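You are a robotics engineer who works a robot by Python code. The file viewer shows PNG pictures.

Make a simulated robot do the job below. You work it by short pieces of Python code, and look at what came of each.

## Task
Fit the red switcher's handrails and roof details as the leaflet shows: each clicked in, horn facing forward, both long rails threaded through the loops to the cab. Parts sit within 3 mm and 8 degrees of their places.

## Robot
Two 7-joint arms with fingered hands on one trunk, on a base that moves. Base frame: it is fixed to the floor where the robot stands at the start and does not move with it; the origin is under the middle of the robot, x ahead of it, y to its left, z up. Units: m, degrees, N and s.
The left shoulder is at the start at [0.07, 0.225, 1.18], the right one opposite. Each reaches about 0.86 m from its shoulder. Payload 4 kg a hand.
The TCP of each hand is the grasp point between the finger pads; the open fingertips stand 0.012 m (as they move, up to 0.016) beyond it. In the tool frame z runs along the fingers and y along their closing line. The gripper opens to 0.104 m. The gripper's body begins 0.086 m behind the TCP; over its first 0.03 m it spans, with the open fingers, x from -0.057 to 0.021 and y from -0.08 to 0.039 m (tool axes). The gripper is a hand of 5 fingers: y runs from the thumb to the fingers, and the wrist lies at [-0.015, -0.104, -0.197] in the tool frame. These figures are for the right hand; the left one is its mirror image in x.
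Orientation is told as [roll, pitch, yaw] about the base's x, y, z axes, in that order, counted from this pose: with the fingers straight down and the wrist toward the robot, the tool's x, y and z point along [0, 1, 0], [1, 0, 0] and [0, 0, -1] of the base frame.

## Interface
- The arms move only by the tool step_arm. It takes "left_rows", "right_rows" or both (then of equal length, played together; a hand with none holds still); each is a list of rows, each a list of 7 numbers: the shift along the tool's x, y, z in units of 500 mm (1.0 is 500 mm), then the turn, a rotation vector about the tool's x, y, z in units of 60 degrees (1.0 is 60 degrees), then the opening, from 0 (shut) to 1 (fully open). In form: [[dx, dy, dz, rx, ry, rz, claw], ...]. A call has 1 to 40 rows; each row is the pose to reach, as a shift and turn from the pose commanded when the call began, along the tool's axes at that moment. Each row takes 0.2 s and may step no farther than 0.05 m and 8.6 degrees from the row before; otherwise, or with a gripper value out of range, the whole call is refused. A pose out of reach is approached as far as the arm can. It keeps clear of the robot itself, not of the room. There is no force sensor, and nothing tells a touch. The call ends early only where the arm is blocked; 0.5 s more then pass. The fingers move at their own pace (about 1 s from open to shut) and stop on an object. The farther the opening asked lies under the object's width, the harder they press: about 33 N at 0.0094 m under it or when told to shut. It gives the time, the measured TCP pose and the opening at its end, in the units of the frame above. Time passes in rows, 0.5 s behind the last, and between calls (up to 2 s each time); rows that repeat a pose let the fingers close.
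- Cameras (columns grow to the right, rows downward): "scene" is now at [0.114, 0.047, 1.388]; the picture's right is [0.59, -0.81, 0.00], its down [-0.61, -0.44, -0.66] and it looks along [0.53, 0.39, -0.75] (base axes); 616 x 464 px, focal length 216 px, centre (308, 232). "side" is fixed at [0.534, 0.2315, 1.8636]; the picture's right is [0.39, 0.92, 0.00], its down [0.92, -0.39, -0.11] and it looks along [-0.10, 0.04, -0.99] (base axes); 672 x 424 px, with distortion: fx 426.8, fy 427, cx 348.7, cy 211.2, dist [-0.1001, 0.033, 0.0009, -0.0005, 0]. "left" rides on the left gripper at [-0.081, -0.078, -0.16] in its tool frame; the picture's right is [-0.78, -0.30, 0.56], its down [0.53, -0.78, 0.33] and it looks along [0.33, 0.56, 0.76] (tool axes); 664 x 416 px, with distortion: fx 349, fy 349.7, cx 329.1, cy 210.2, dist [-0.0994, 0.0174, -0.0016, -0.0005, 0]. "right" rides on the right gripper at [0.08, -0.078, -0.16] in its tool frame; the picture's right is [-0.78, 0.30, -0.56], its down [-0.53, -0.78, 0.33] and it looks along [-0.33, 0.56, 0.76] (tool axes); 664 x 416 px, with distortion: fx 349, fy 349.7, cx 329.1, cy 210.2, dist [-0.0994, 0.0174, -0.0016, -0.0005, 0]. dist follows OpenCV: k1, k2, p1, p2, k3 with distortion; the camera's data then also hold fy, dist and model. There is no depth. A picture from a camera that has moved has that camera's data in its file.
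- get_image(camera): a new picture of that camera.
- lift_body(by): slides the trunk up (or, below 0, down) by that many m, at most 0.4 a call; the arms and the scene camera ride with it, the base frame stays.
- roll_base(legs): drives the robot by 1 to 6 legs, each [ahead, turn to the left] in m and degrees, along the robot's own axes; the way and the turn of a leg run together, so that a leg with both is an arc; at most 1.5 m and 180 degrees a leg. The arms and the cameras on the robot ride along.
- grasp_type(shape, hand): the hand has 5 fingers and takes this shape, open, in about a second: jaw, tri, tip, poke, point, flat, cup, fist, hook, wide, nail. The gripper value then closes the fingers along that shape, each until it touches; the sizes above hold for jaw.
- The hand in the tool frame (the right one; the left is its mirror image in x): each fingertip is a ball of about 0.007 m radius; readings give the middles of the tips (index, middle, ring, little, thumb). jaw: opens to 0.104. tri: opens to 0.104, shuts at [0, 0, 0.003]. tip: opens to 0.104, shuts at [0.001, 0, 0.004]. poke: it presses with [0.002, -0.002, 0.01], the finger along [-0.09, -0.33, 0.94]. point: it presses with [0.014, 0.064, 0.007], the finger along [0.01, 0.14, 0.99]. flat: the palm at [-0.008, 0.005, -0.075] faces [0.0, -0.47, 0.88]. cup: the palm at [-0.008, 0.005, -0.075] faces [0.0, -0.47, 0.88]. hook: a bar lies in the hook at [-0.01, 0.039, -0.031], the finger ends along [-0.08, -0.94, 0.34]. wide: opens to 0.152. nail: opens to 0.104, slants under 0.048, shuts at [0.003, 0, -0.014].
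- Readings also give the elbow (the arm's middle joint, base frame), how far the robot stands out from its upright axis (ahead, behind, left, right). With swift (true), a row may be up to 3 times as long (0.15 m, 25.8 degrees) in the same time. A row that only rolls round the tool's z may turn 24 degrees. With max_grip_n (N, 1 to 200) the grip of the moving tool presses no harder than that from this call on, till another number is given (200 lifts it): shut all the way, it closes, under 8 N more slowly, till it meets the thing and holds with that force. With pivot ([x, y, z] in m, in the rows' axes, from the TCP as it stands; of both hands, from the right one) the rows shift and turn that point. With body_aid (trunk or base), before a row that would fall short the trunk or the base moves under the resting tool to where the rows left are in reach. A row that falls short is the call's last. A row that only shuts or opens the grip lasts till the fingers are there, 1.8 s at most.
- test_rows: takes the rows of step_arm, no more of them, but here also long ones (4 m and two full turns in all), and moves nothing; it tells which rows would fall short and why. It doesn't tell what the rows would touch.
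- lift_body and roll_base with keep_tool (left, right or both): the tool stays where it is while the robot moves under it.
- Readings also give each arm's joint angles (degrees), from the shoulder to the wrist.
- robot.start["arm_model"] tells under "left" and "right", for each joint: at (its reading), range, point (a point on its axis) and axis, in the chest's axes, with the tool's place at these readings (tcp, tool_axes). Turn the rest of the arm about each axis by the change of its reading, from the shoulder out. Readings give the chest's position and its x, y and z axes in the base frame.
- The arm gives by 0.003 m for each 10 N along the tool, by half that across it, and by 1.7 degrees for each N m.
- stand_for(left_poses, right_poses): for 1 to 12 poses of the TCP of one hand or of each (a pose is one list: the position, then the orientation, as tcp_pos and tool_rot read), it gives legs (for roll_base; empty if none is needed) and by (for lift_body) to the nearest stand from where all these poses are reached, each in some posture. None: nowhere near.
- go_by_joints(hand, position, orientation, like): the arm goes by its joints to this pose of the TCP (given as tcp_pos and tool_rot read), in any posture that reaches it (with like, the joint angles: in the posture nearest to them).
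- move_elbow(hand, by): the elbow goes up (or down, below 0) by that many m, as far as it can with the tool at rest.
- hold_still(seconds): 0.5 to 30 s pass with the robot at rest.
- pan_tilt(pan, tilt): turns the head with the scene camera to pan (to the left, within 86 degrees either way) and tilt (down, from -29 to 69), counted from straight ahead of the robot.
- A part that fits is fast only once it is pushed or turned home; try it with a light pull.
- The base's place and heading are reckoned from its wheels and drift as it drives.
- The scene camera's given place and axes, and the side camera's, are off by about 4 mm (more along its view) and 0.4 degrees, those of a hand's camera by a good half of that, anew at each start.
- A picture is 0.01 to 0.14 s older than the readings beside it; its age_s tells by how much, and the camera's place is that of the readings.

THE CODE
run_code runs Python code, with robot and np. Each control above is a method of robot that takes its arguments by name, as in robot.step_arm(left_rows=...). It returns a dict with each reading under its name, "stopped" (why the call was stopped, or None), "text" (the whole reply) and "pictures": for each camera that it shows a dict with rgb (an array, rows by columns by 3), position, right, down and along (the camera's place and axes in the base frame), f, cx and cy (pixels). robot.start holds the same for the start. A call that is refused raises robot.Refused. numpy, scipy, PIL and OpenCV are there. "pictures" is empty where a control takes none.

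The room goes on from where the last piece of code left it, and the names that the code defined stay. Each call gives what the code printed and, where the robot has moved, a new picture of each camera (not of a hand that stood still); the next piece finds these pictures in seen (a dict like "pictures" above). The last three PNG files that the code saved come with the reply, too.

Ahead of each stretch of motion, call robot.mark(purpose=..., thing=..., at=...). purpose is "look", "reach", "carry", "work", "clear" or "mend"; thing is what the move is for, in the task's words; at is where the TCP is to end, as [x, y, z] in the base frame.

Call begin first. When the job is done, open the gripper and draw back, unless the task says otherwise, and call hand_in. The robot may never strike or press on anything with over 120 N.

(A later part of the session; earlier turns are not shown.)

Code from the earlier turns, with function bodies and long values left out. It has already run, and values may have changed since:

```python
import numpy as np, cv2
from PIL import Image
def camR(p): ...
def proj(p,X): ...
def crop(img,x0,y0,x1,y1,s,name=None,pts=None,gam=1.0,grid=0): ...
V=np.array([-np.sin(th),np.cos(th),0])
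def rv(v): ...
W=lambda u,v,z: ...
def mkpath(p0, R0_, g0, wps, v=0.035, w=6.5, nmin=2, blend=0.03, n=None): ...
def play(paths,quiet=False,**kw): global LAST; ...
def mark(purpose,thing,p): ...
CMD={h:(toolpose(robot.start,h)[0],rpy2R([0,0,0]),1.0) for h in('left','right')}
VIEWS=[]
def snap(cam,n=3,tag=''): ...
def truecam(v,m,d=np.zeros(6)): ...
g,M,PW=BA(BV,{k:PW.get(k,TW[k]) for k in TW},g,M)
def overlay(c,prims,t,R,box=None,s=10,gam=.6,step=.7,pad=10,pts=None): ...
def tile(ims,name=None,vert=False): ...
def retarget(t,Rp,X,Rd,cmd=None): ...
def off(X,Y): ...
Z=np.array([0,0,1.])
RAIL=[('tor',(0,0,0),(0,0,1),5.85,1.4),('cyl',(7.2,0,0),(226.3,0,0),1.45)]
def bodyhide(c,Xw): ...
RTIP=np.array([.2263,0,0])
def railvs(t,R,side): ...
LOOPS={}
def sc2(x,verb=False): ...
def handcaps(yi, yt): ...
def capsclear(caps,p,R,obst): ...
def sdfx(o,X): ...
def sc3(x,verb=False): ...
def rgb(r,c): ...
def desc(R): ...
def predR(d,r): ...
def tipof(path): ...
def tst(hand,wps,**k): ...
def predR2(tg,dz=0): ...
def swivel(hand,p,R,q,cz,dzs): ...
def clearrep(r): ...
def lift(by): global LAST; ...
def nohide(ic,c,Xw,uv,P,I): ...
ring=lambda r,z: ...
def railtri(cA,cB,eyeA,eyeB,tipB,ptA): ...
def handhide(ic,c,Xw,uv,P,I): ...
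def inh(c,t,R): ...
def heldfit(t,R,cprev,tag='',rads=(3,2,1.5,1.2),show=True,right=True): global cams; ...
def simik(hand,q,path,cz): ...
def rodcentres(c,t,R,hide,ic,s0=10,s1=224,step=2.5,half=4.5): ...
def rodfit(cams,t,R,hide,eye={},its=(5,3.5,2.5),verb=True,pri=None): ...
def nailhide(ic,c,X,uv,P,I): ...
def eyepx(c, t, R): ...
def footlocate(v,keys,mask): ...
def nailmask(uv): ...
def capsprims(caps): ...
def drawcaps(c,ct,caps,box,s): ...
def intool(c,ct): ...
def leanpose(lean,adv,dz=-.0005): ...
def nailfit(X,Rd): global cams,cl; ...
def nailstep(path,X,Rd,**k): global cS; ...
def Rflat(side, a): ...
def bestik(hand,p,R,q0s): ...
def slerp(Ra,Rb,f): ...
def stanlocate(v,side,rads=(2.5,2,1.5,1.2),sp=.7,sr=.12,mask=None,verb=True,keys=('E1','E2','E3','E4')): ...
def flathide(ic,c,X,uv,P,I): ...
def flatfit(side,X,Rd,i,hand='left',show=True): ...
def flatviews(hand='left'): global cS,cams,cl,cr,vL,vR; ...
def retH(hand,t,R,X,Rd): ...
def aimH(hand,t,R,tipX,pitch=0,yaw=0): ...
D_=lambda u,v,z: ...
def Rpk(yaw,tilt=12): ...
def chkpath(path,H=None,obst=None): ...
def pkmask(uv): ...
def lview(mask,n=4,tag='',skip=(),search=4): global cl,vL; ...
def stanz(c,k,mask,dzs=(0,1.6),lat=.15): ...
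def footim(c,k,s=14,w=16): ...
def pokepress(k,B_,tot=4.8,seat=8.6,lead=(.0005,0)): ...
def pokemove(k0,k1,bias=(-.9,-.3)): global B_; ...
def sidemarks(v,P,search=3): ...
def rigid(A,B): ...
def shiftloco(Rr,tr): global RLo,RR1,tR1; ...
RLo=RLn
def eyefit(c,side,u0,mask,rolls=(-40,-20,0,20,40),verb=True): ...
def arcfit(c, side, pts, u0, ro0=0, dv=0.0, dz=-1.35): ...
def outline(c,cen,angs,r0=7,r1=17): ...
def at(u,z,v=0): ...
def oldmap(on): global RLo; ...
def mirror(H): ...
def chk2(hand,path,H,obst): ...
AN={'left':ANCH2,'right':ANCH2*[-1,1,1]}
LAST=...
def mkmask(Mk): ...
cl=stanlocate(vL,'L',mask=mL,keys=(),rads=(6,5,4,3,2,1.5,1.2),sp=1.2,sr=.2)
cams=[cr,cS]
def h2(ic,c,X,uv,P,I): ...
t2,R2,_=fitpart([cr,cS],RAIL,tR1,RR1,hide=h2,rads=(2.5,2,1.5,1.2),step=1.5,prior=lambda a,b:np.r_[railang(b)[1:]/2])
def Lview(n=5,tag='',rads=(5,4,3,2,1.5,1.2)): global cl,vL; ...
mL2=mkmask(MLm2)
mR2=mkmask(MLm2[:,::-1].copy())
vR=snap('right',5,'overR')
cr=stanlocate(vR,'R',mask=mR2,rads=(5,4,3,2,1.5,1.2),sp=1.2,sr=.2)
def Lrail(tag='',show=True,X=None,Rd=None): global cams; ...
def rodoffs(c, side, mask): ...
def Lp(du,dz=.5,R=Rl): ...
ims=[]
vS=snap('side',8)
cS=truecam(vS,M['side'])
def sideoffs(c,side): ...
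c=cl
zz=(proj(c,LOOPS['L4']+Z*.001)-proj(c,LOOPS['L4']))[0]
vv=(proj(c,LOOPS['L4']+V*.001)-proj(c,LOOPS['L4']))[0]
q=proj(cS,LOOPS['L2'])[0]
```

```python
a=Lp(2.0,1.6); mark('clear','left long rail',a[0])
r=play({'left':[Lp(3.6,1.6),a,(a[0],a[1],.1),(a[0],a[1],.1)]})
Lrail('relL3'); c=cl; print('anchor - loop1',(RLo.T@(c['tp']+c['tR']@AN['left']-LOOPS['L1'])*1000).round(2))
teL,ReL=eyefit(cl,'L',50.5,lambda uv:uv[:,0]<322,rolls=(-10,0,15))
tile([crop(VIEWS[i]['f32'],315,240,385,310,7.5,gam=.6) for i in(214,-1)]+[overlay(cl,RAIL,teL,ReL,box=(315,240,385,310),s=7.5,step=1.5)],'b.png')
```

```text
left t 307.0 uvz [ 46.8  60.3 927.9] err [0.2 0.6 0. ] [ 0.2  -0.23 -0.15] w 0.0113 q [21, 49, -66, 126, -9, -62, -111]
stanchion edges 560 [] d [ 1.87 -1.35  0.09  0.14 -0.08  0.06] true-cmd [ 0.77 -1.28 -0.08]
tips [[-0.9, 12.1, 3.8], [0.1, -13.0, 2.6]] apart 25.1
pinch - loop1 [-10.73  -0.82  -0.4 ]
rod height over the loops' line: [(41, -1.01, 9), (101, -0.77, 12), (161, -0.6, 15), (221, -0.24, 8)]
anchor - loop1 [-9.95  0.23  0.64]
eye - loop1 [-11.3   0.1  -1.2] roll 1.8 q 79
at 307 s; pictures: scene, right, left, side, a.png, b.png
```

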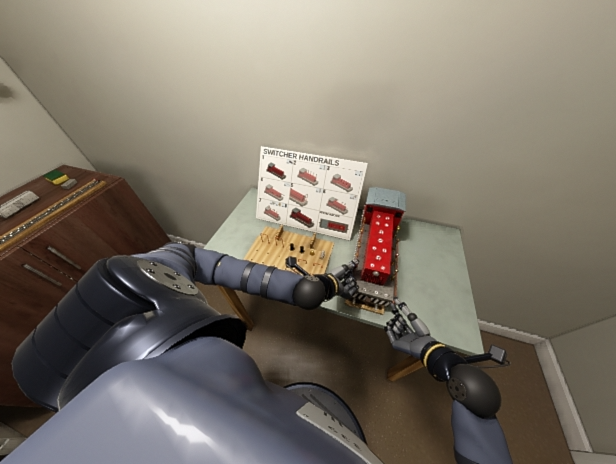

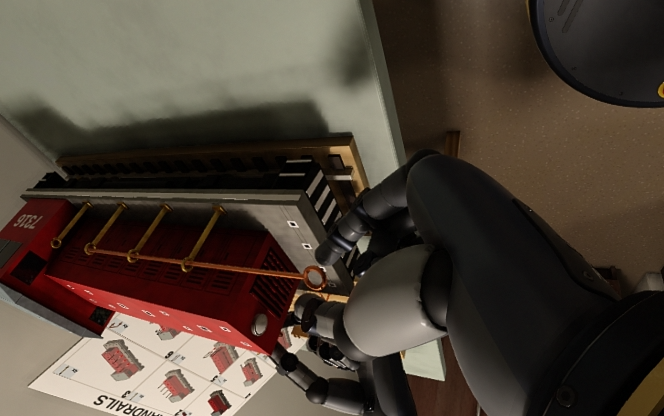

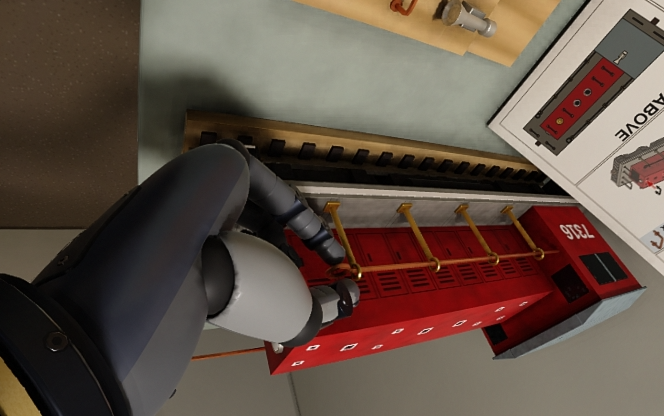

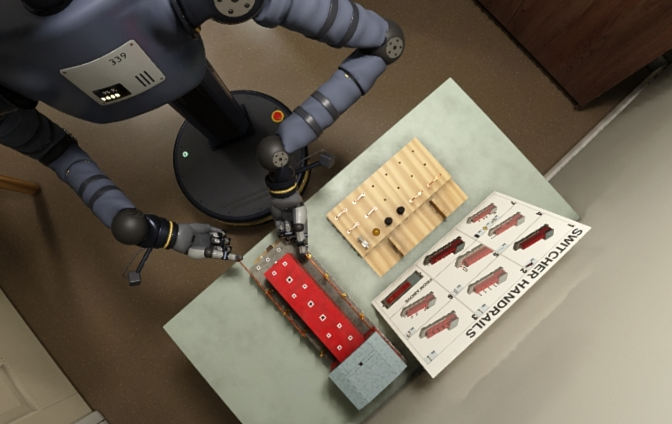

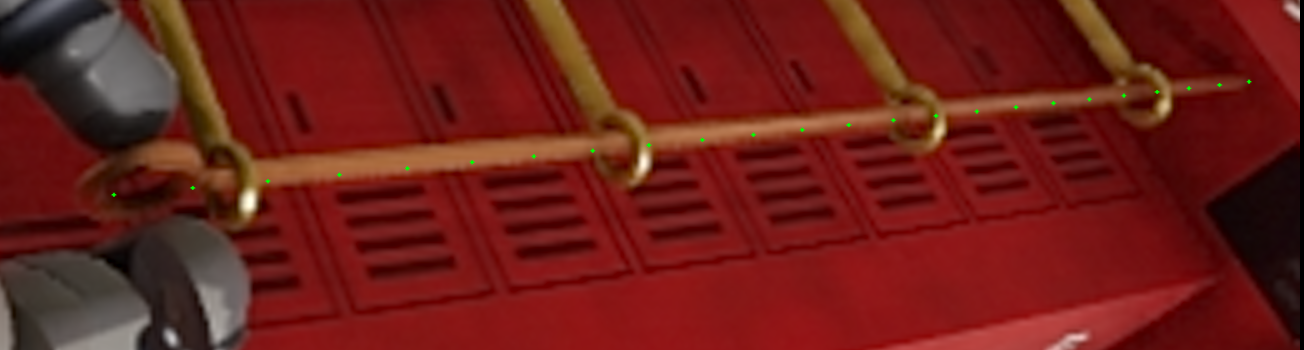

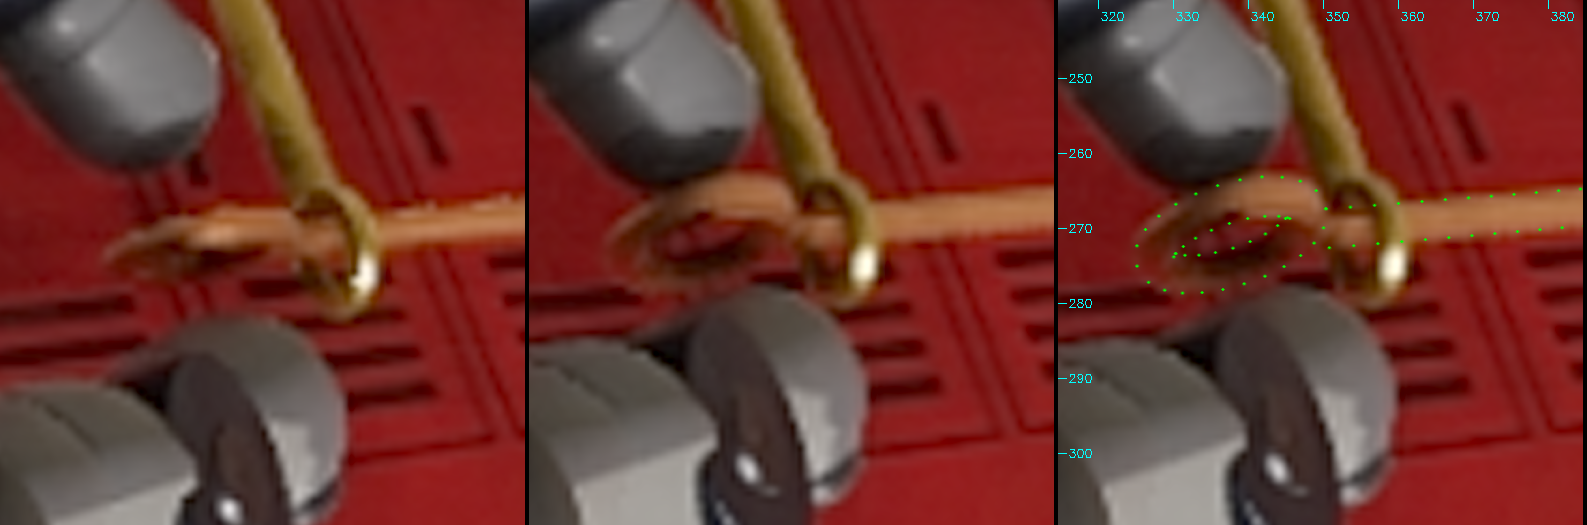

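```python
A0=W(242,510,807); ex=W(242,90,807)-A0; ey=W(390,510,1068)-A0
def leafrect(c,a0,a1,b0,b1,res=4):
    nx=int((a1-a0)*420*res); ny=int((b1-b0)*300*res)
    aa,bb=np.meshgrid(np.linspace(a0,a1,nx),np.linspace(b1,b0,ny)); X=A0+aa.reshape(-1,1)*ex+bb.reshape(-1,1)*ey
    uv=proj(c,X).astype(np.float32).reshape(ny,nx,2)
    return np.clip(cv2.remap(c['f32'].astype(np.float32),uv[...,0],uv[...,1],cv2.INTER_CUBIC),0,255).astype(np.uint8)
cand=[]
for i,v in enumerate(VIEWS):
    c=v.get('c') or truecam(v,M[v['cam']])
    X=A0+.17*ex+.45*ey; Xc=camR(c)@(X-c['position'])
    if Xc[2]<.05 or np.hypot(*Xc[:2])/Xc[2]>1.3: continue
    uv=proj(c,X)[0]; H_,W_=c['f32'].shape[:2]
    if not(20<uv[0]<W_-20 and 20<uv[1]<H_-20): continue
    J=np.c_[proj(c,X+ex/420)[0]-uv,proj(c,X+ey/300)[0]-uv]; br=c['f32'][int(uv[1])-8:int(uv[1])+8,int(uv[0])-8:int(uv[0])+8].max()
    cand.append((round(np.linalg.svd(J)[1].min(),2),round(np.linalg.svd(J)[1].max(),2),i,v['cam'],v['tag'],uv.round().tolist(),round(br)))
cand.sort(reverse=True); 
for c_ in cand[:25]: print(c_)
```

```text
(np.float64(1.02), np.float64(1.27), 34, 'left', 'presB4', [222.0, 29.0], 224)
(np.float64(0.97), np.float64(1.18), 80, 'left', 'presB2', [166.0, 62.0], 217)
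(np.float64(0.95), np.float64(1.07), 0, 'left', 'hoverA4', [230.0, 39.0], 219)
(np.float64(0.91), np.float64(1.09), 6, 'left', 'liftA4', [224.0, 37.0], 214)
(np.float64(0.89), np.float64(1.16), 51, 'left', 'presB3', [200.0, 67.0], 216)
(np.float64(0.89), np.float64(1.15), 91, 'left', 'presB1', [123.0, 89.0], 214)
(np.float64(0.88), np.float64(1.06), 74, 'left', 'presA2', [170.0, 55.0], 214)
(np.float64(0.84), np.float64(1.07), 86, 'left', 'presA1', [130.0, 63.0], 214)
(np.float64(0.82), np.float64(1.51), 101, 'left', 'raillift', [41.0, 253.0], 204)
(np.float64(0.82), np.float64(1.2), 120, 'left', 'rail2held', [77.0, 202.0], 212)
(np.float64(0.82), np.float64(1.2), 117, 'left', 'prerail3', [78.0, 204.0], 216)
(np.float64(0.81), np.float64(1.14), 121, 'left', 'rail2lift', [103.0, 214.0], 212)
(np.float64(0.81), np.float64(1.03), 23, 'left', 'heldA3', [216.0, 54.0], 217)
(np.float64(0.8), np.float64(1.02), 21, 'left', 'preA3', [216.0, 54.0], 222)
(np.float64(0.77), np.float64(1.23), 97, 'left', 'overrail', [101.0, 226.0], 207)
(np.float64(0.51), np.float64(0.95), 82, 'left', '', [24.0, 286.0], 203)
(np.float64(0.5), np.float64(0.85), 88, 'left', '', [49.0, 242.0], 216)
(np.float64(0.5), np.float64(0.84), 96, 'left', '', [51.0, 172.0], 206)
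(np.float64(0.5), np.float64(0.84), 95, 'left', '', [50.0, 172.0], 210)
(np.float64(0.5), np.float64(0.84), 87, 'left', '', [57.0, 245.0], 221)
(np.float64(0.5), np.float64(0.78), 92, 'left', '', [68.0, 208.0], 230)
(np.float64(0.49), np.float64(0.85), 90, 'left', '', [50.0, 229.0], 204)
(np.float64(0.49), np.float64(0.85), 89, 'left', '', [48.0, 228.0], 210)
(np.float64(0.49), np.float64(0.83), 94, 'left', '', [60.0, 167.0], 208)
(np.float64(0.49), np.float64(0.82), 93, 'left', '', [64.0, 168.0], 216)
at 307 s; pictures: none, as the robot has not moved
```

```python
for n_,i in zip('abc',(34,120,101)):
    v=VIEWS[i]; c=v.get('c') or truecam(v,M['left'])
    Image.fromarray(leafrect(c,-.03,1.03,-.03,1.03,3.2)).save(n_+'.png')
```

```text
at 307 s; pictures: a.png, b.png, c.png
```

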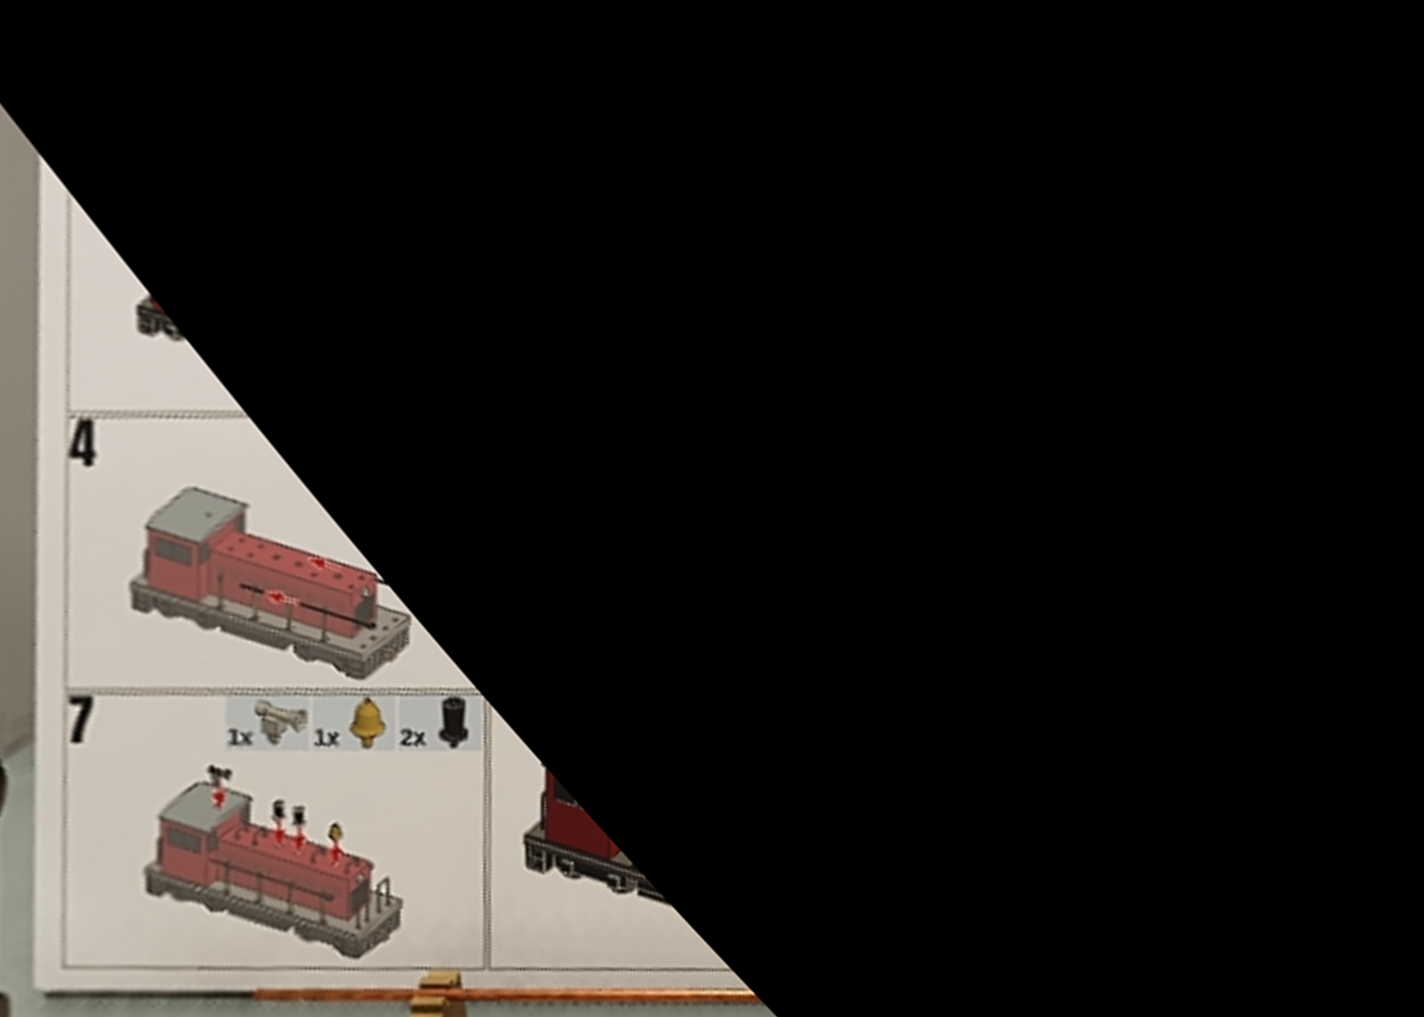

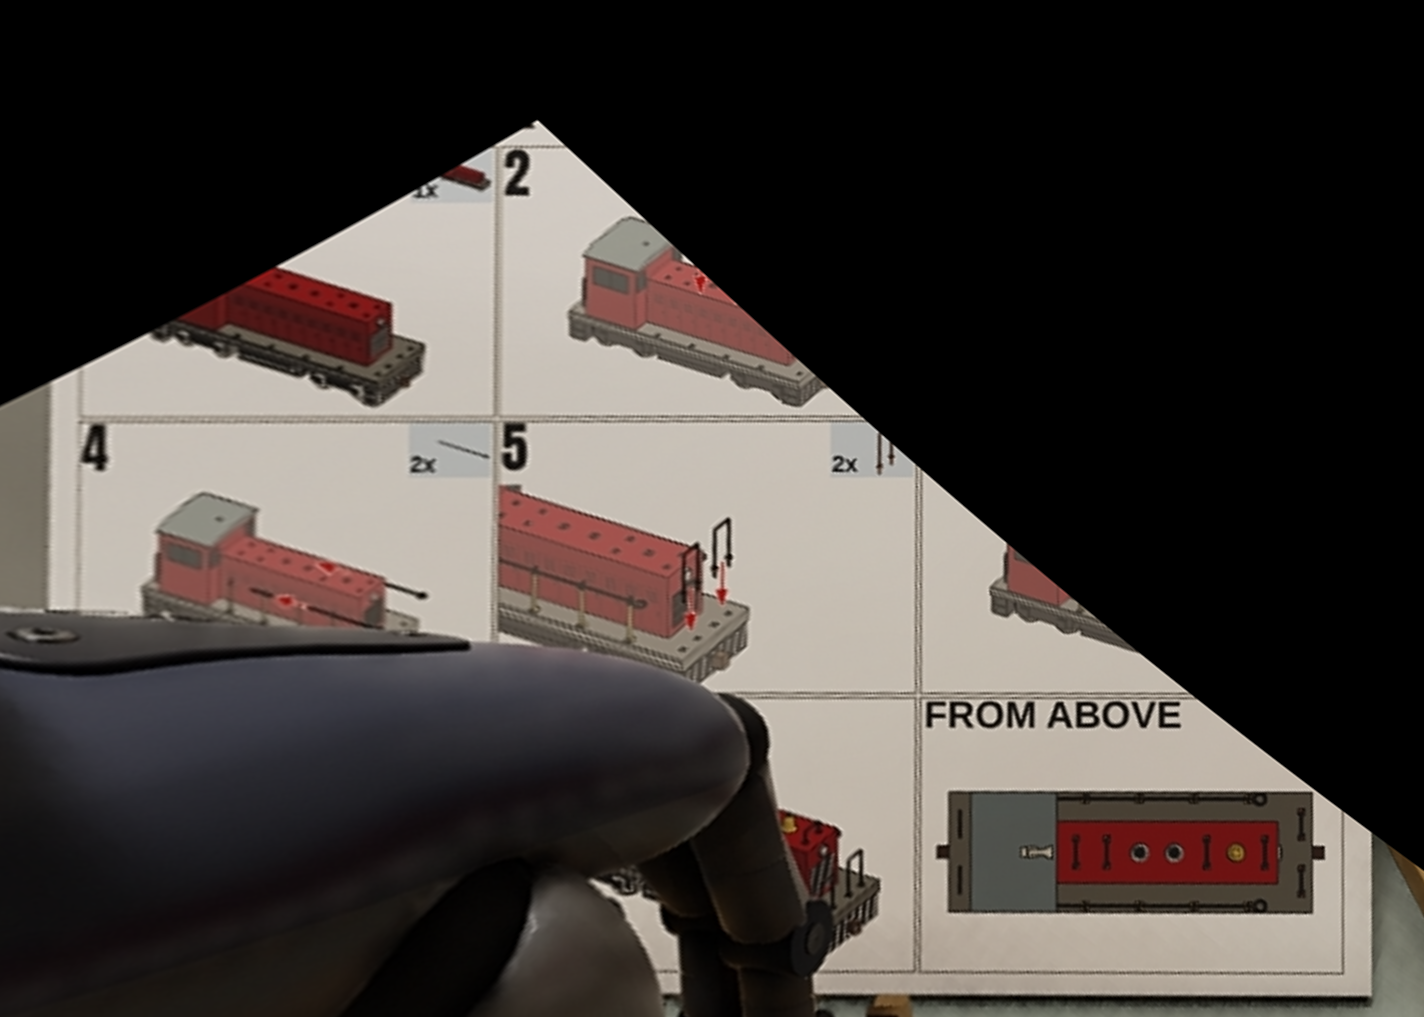

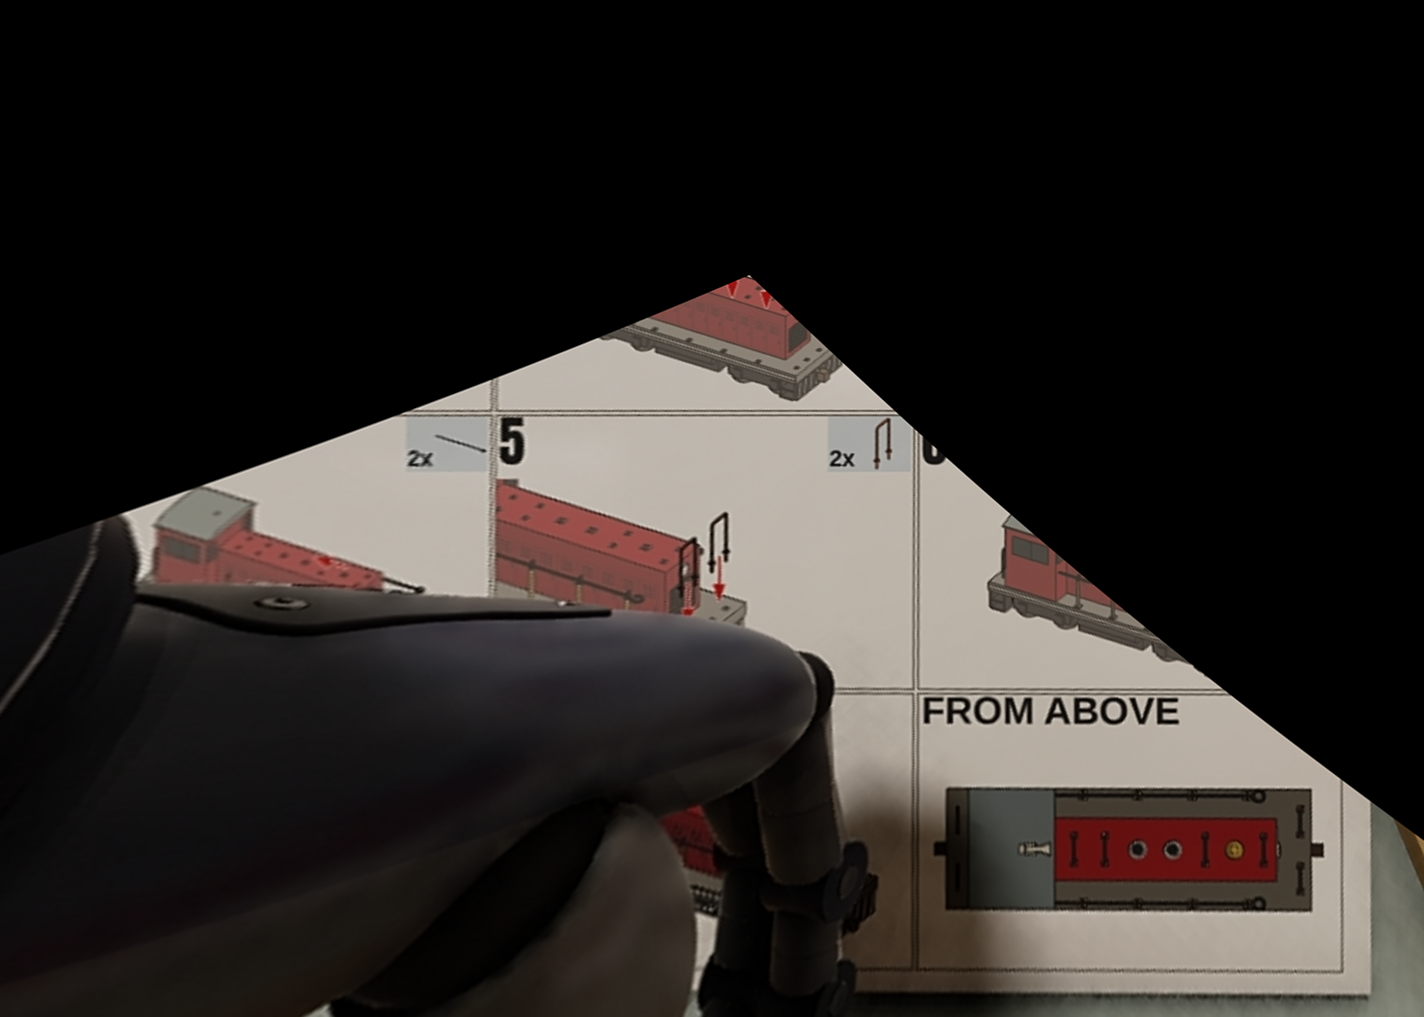

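```python
p,R,_=CMD['left']; pb=p-R[:,2]*.028
pr_,Rr_,_=CMD['right']; mark('reach','eye of the right long rail',pr_)
r=play({'left':mkpath(p,R,.1,[(pb,R,.13)],n=5)},quiet=True)
r=play({'right':[(pr_,Rr_,0.),(pr_,Rr_,0.)]},max_grip_n=6)
def Rrail(tag='',show=True):
    global vR,cr
    vR=snap('right',6,tag); cr=c=stanlocate(vR,'R',mask=mR2,rads=(5,4,3,2,1.5,1.2),sp=1.2,sr=.2); ft=np.array(LAST['right_fingertips']); print('tips',(ft[[0,4]]*1000).round(1).tolist(),'apart %.1f'%(np.linalg.norm(ft[0]-ft[4])*1000))
    print('anchor - loop1',(RLo.T@(c['tp']+c['tR']@AN['right']-LOOPS['R1'])*1000).round(2))
    return c
def Rfit(X,Rd,i=4):
    global cams,cS
    cS=truecam(snap('side',6),M['side']); cams=[cr,cS]; a=cr['tp']+cr['tR']@AN['right']
    def hd(ic,c,X_,uv,P,I):
        m=bodyhide(c,X_)
        for k in LOOPS: m|=np.linalg.norm(X_-LOOPS[k],axis=1)<(.008 if ic<1 else .012)
        return m|(np.linalg.norm(X_-a,axis=1)<(.018 if ic==0 else .026))
    def pri(t,R):
        r=[(t-a)*1000/1.]
        for j in(1,2,3,4):
            C=LOOPS['R%d'%j]; s=((C-t)@RLo[:,0])/(R[:,0]@RLo[:,0]); r.append([max(0,np.linalg.norm(t+s*R[:,0]-C)*1000-1.2)/.15 if s<.222 else 0])
        return np.concatenate(r)
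    t,R=rodfit(cams,X,Rd,hd,pri=pri); railvs(t,R,'R')
    q=proj(cr,LOOPS['R%d'%i])[0]; q1=proj(cr,t)[0]; q2=proj(cS,LOOPS['R3'])[0]
    tile([overlay(cr,RAIL,t,R,box=np.r_[q1-[45,35],q1+[35,35]],s=6,step=3),overlay(cr,RAIL,t,R,box=np.r_[q-[35,30],q+[65,30]],s=8,step=4,pts=proj(cr,[LOOPS['R%d'%j] for j in(1,2,3,4)]+[t+R@RTIP]))],'a.png')
    return t,R
c=Rrail('pinchR'); tR,RR=Rfit(t2,RLo@rv([0,-1.2,0]))
```

```text
right t 309.6 uvz [-40.1 -60.8 925. ] err [-0.   0.4  0.4] [-0.15  0.13 -0.15] w 0.0 q [-7, 12, -25, 121, -149, 61, -27]
stanchion edges 645 ['E3', 'E4'] d [-0.04  0.06 -1.06  0.07 -0.08 -0.09] true-cmd [ 0.54 -0.04 -0.71]
tips [[2.3, 4.4, 2.6], [-1.2, -5.7, 2.9]] apart 10.7
anchor - loop1 [-97.64  -0.15  -3.17]
  n 62 span [20, 208] rms px 0.09;  n 36 span [28, 205] rms px 0.15;
 eye [-35.9 -61.2 925.5] tip [190.4 -58.4 929.4] roll,pitch(down),yaw [-0.01 -0.98  0.32]
  loop 1 rod-loop v,z [-0.06 -1.4 ] tip to go -128.6;  loop 2 rod-loop v,z [ 0.28 -0.38] tip to go -68.6;  loop 3 rod-loop v,z [0.62 0.65] tip to go -8.5;  loop 4 rod-loop v,z [0.96 1.67] tip to go 51.6;
at 310 s; pictures: scene, right, left, side, a.png
```

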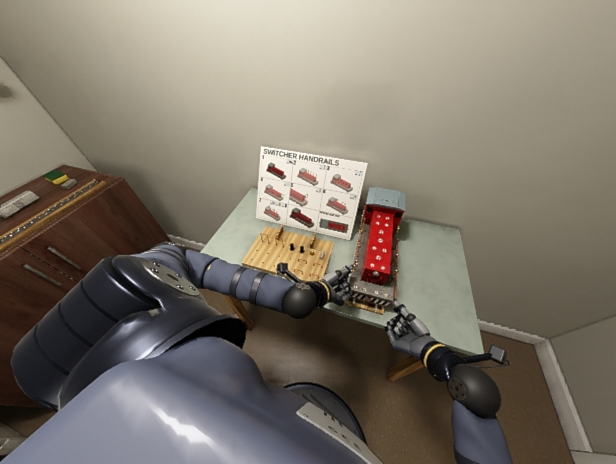

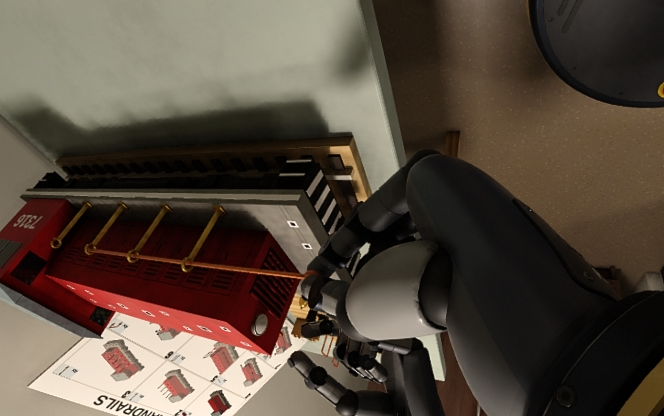

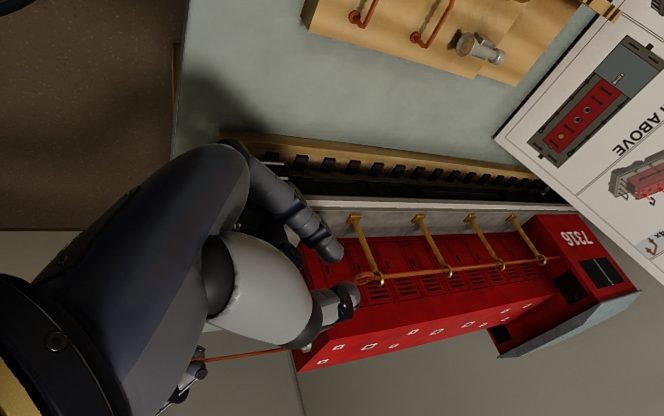

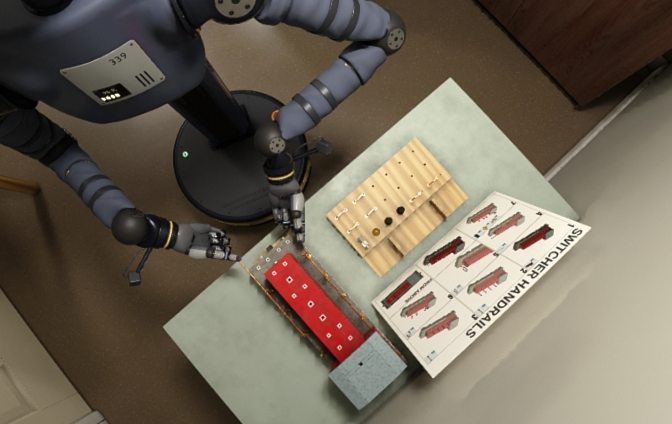

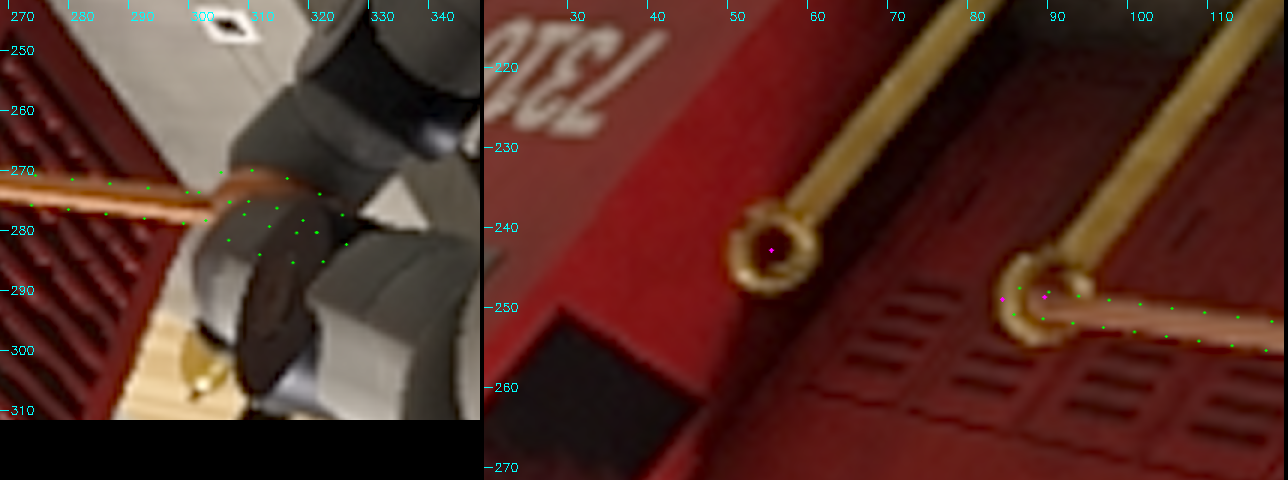

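```python
UL=RLo[:,0]
def retR(t,R,X,Rd): return retarget(t,R,X,Rd,cmd=CMD['right'])
X1=LOOPS['R1']+UL*(-.0975+.008)+Z*.0002; Rd=RLo@rv([0,.5,0]); a=retR(tR,RR,X1,Rd)
X2=LOOPS['R4']-UL*(.2263+.006)+Z*.0002; b=retR(tR,RR,X2,Rd)
mark('carry','right long rail: through the last loop to the cab',b[0]+UL*.041)
path=mkpath(*CMD['right'],[a,b],v=.008,w=2,blend=.004)
print(len(path)); r=play({'right':path},max_grip_n=7)
c=Rrail('preR4'); tR,RR=Rfit(X2,RLo)
```

```text
9
right t 311.9 uvz [  5.1 -61.5 928.9] err [-0.3 -1.2  0.9] [ 0.03  0.02 -0.13] w 0.0 q [4, 14, -30, 114, -148, 60, -19]
stanchion edges 644 [] d [ 0.62  1.18 -0.81  0.08 -0.11 -0.22] true-cmd [ 0.94 -0.13 -0.88]
tips [[2.3, 3.9, 3.5], [0.6, -4.9, 2.8]] apart 9.0
anchor - loop1 [-51.71   0.35  -0.06]
  n 63 span [20, 220] rms px 0.10;  n 32 span [38, 218] rms px 0.10;
 eye [ 10.1 -60.4 928.9] tip [236.4 -58.7 929.5] roll,pitch(down),yaw [-0.   -0.14  0.04]
  loop 1 rod-loop v,z [-0.1   0.46] tip to go -174.6;  loop 2 rod-loop v,z [-0.06  0.6 ] tip to go -114.5;  loop 3 rod-loop v,z [-0.02  0.75] tip to go -54.5;  loop 4 rod-loop v,z [0.02 0.89] tip to go 5.6;
at 312 s; pictures: scene, right, side, a.png
```

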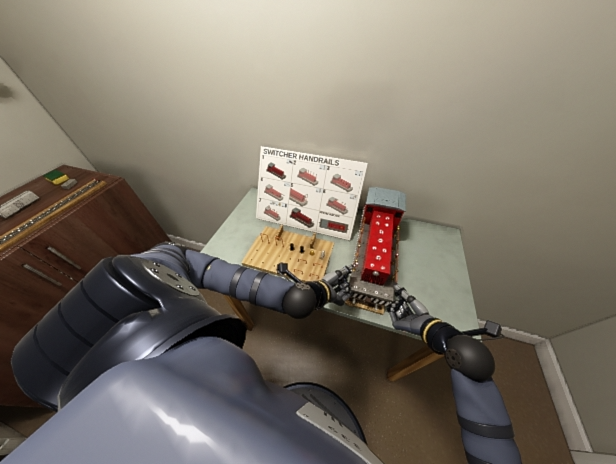

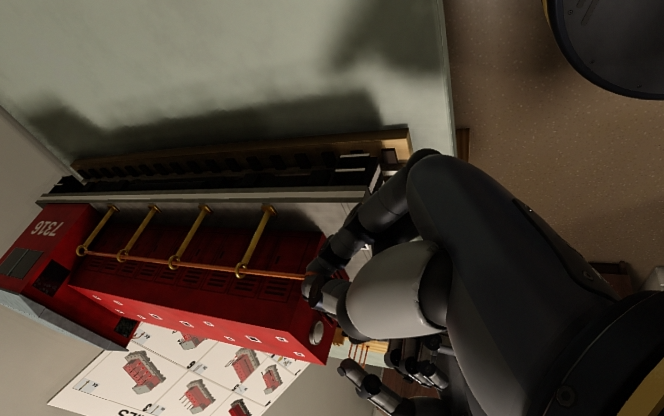

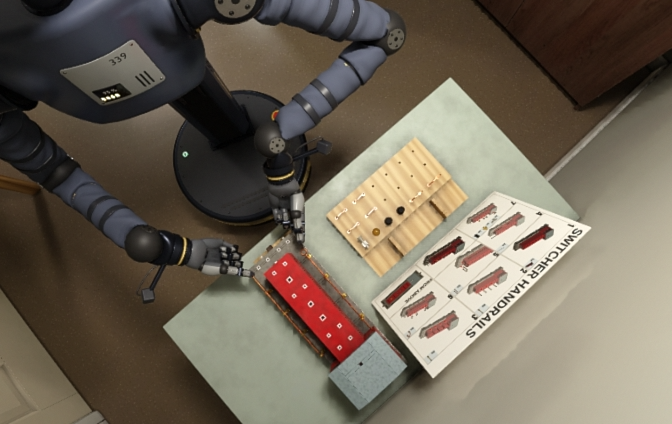

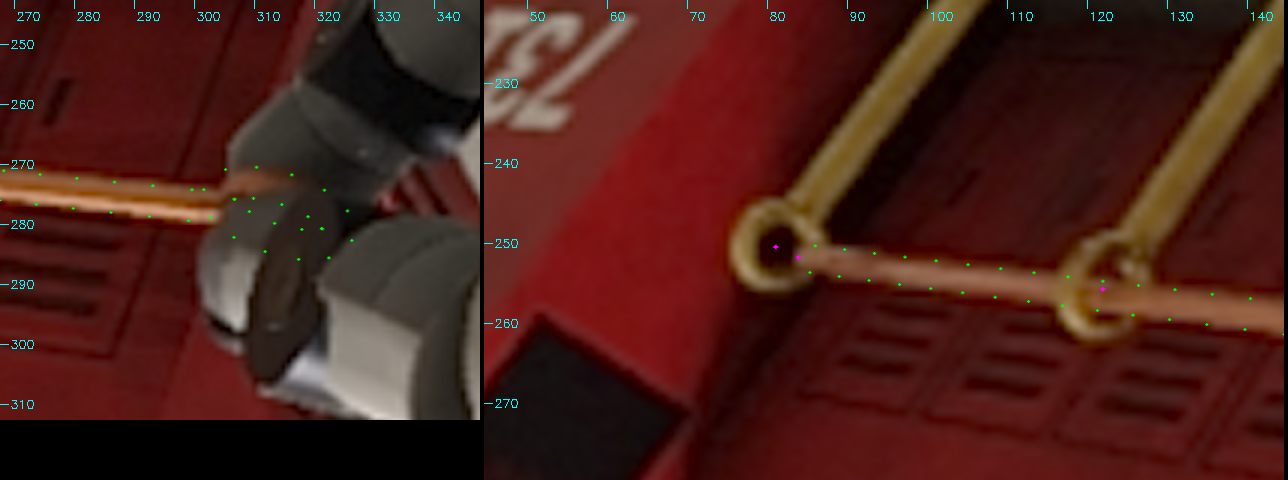

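```python
Rd=RLo@rv([0,.3,0]); e0=RLo.T@(tR-LOOPS['R1'])
a=retR(tR,RR,LOOPS['R1']+UL*(e0[0]+.002)+Z*.0001,Rd); X2=LOOPS['R1']-UL*.0143+Z*.0001; b=retR(tR,RR,X2,Rd)
path=[a]+[(a[0]+UL*s/1000,a[1],0.) for s in(2,4,6.5,10,15,21,27,31.5)]+[b]
r=play({'right':path})
c=Rrail('preCabR'); tR,RR=Rfit(X2,RLo); rodoffs(cr,'R',mR2);
```

```text
right t 314.2 uvz [ 42.1 -60.  928.3] err [-0.8 -0.1  0.5] [-0.19  0.08  0.01] w 0.0 q [10, 13, -32, 108, -147, 60, -18]
stanchion edges 619 [] d [ 0.97  0.47 -0.62 -0.01 -0.12 -0.17] true-cmd [-0.1  -0.09 -0.51]
tips [[2.3, 3.9, 3.5], [0.6, -4.9, 2.8]] apart 9.0
anchor - loop1 [-15.31   0.55   0.08]
  n 59 span [25, 222] rms px 0.12;  n 29 span [30, 182] rms px 0.10;
 eye [ 46.5 -59.6 928.9] tip [272.8 -58.5 929.6] roll,pitch(down),yaw [ 0.   -0.19 -0.12]
  loop 1 rod-loop v,z [0.44 0.35] tip to go -211.0;  loop 2 rod-loop v,z [0.31 0.55] tip to go -150.9;  loop 3 rod-loop v,z [0.19 0.74] tip to go -90.9;  loop 4 rod-loop v,z [0.06 0.94] tip to go -30.8;
rod height over the loops' line: [(41, 0.6, 16), (101, 0.89, 16), (161, 0.88, 16), (221, 0.92, 8)]
at 314 s; pictures: scene, right, side, a.png
```

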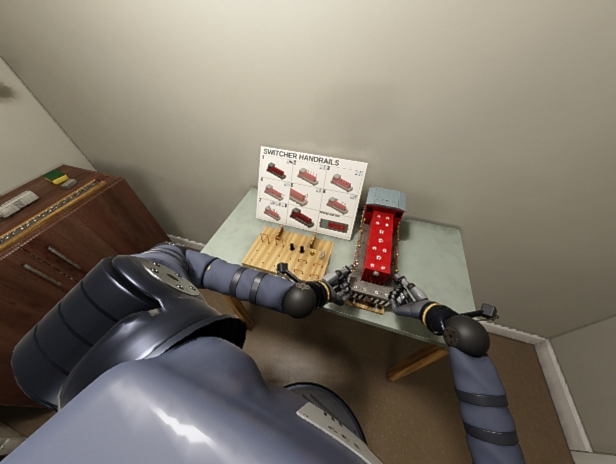

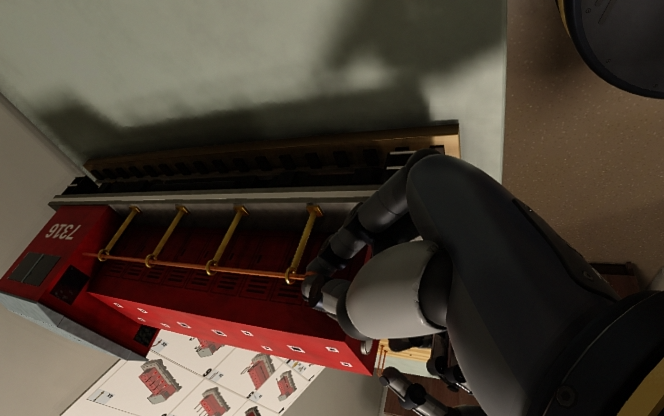

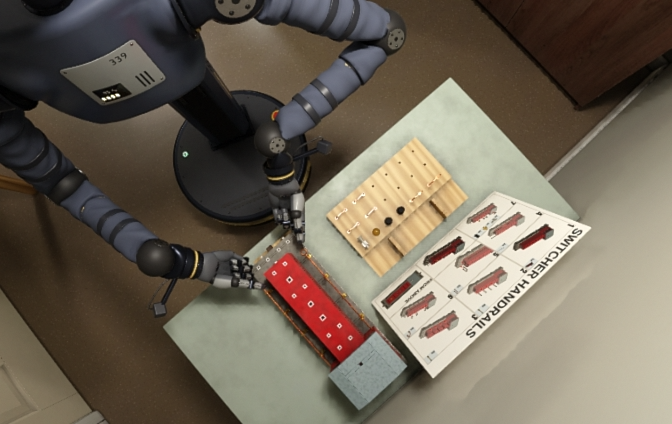

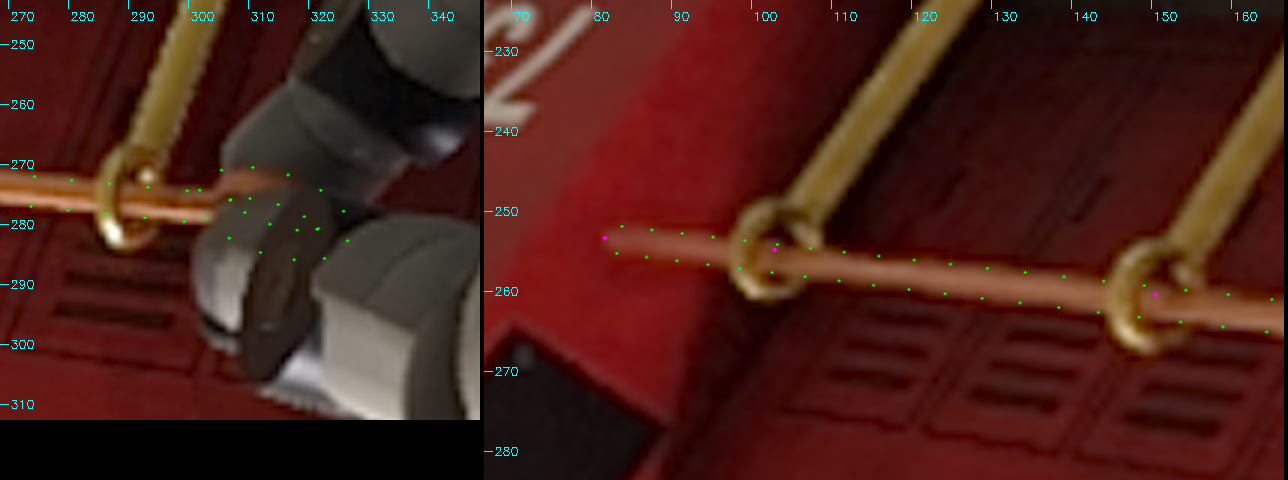

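```python
p0,R0c,_=CMD['right']; A=p0+R0c@AN['right']
def Rp(du,dz=0,pitch=0,dv=0):
    R=rv(pitch*V)@R0c; return (A+UL*du/1000+Z*dz/1000+V*dv/1000-R@AN['right'],R,0.)
r=play({'right':[Rp(1.,-.2,.6,-.3),Rp(2.2,-.3,1.2,-.4)]})
c=Rrail('preCabR2'); tR,RR=Rfit(tR+UL*.002,RLo); rodoffs(cr,'R',mR2);
```

```text
right t 315.1 uvz [ 45.1 -61.6 927.9] err [ 0.1 -1.3  0.3] [-0.08 -0.22 -0.19] w 0.0 q [11, 13, -32, 107, -146, 61, -18]
stanchion edges 632 [] d [-0.3   1.26 -0.37  0.16 -0.07 -0.13] true-cmd [ 0.66 -0.36 -0.33]
tips [[2.3, 3.9, 3.5], [0.6, -4.9, 2.8]] apart 9.0
anchor - loop1 [-12.36  -0.13  -0.02]
  n 60 span [22, 222] rms px 0.16;  n 33 span [28, 180] rms px 0.09;
 eye [ 49.4 -60.5 928.9] tip [275.7 -57.4 929.6] roll,pitch(down),yaw [-0.   -0.17  0.39]
  loop 1 rod-loop v,z [-0.44  0.34] tip to go -213.9;  loop 2 rod-loop v,z [-0.03  0.52] tip to go -153.9;  loop 3 rod-loop v,z [0.38 0.69] tip to go -93.8;  loop 4 rod-loop v,z [0.79 0.87] tip to go -33.8;
rod height over the loops' line: [(41, 0.3, 16), (101, 0.73, 16), (161, 0.96, 16), (221, 1.72, 7)]
at 315 s; pictures: scene, right, side, a.png
```

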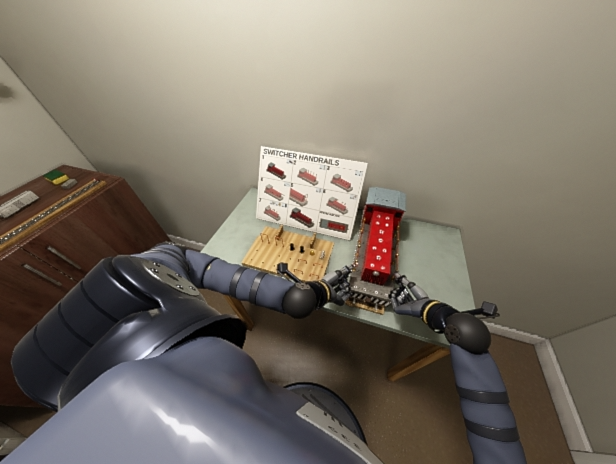

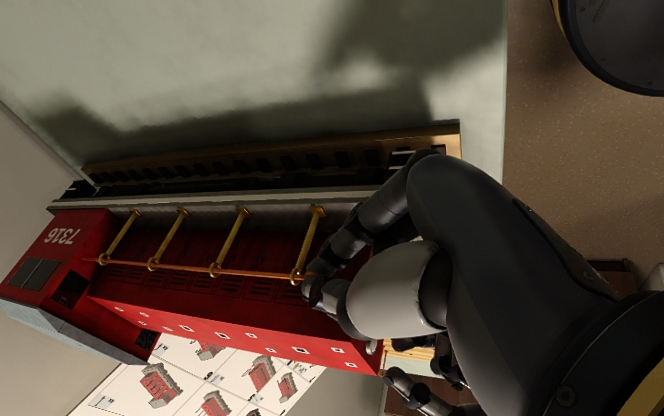

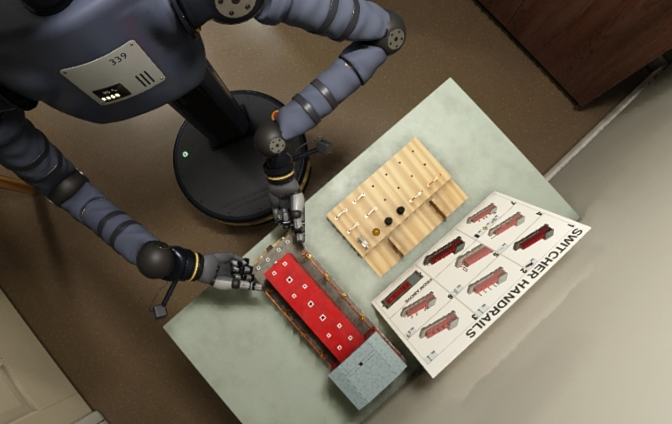

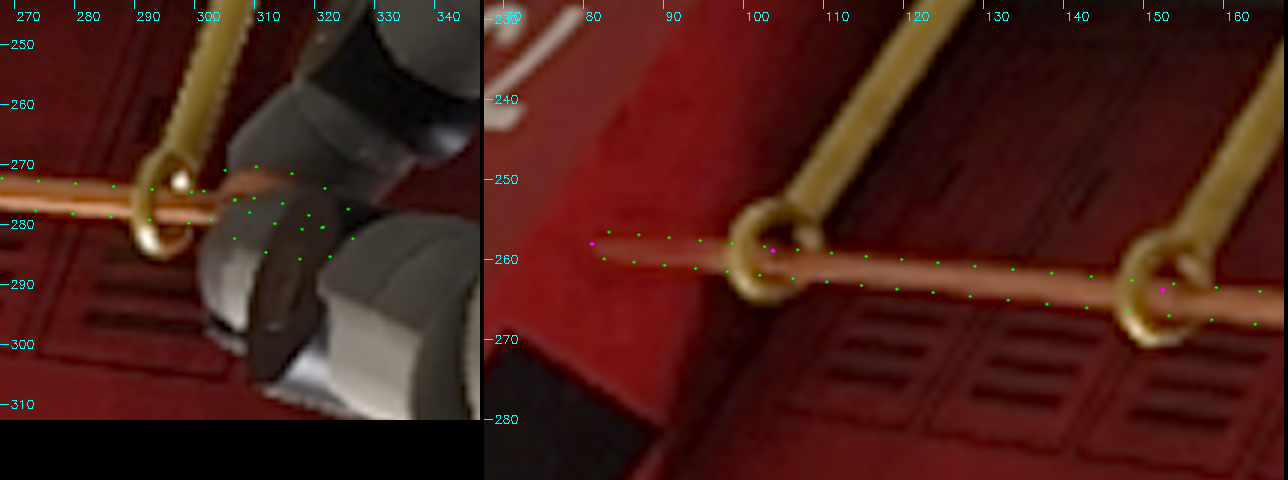

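```python
mark('work','right long rail: press it home at the cab',Rp(7.2,-.3,1.2,-.4)[0])
r=play({'right':[Rp(x,-.3,1.2,-.3) for x in(3.4,4.8,6.1,7.2)]})
c=Rrail('pressR'); tR,RR=Rfit(tR+UL*.001,RLo); rodoffs(cr,'R',mR2);
tile([crop(VIEWS[i]['f32'],275,240,345,310,7.5,gam=.55) for i in[i for i,v in enumerate(VIEWS) if v['tag'] in('preCabR2','pressR')]],'b.png')
```

```text
right t 316.0 uvz [ 48.7 -61.1 928.2] err [-1.3 -1.   0.6] [-0.08 -0.12 -0.09] w 0.0 q [12, 12, -32, 106, -146, 61, -18]
stanchion edges 580 [] d [ 0.12  0.08 -0.49  0.06 -0.13 -0.12] true-cmd [-1.51 -0.75 -0.48]
tips [[2.3, 3.9, 3.5], [0.6, -4.9, 2.8]] apart 9.0
anchor - loop1 [-9.53 -0.41 -0.17]
  n 59 span [20, 218] rms px 0.17;  n 29 span [28, 178] rms px 0.13;
 eye [ 52.3 -60.1 928.5] tip [278.6 -57.7 929.9] roll,pitch(down),yaw [-0.   -0.37  0.19]
  loop 1 rod-loop v,z [-0.03 -0.04] tip to go -216.8;  loop 2 rod-loop v,z [0.17 0.34] tip to go -156.7;  loop 3 rod-loop v,z [0.36 0.73] tip to go -96.7;  loop 4 rod-loop v,z [0.56 1.11] tip to go -36.6;
rod height over the loops' line: [(41, 0.14, 16), (101, 0.75, 16), (161, 1.07, 16), (221, 1.67, 6)]
at 316 s; pictures: scene, right, side, a.png, b.png
```

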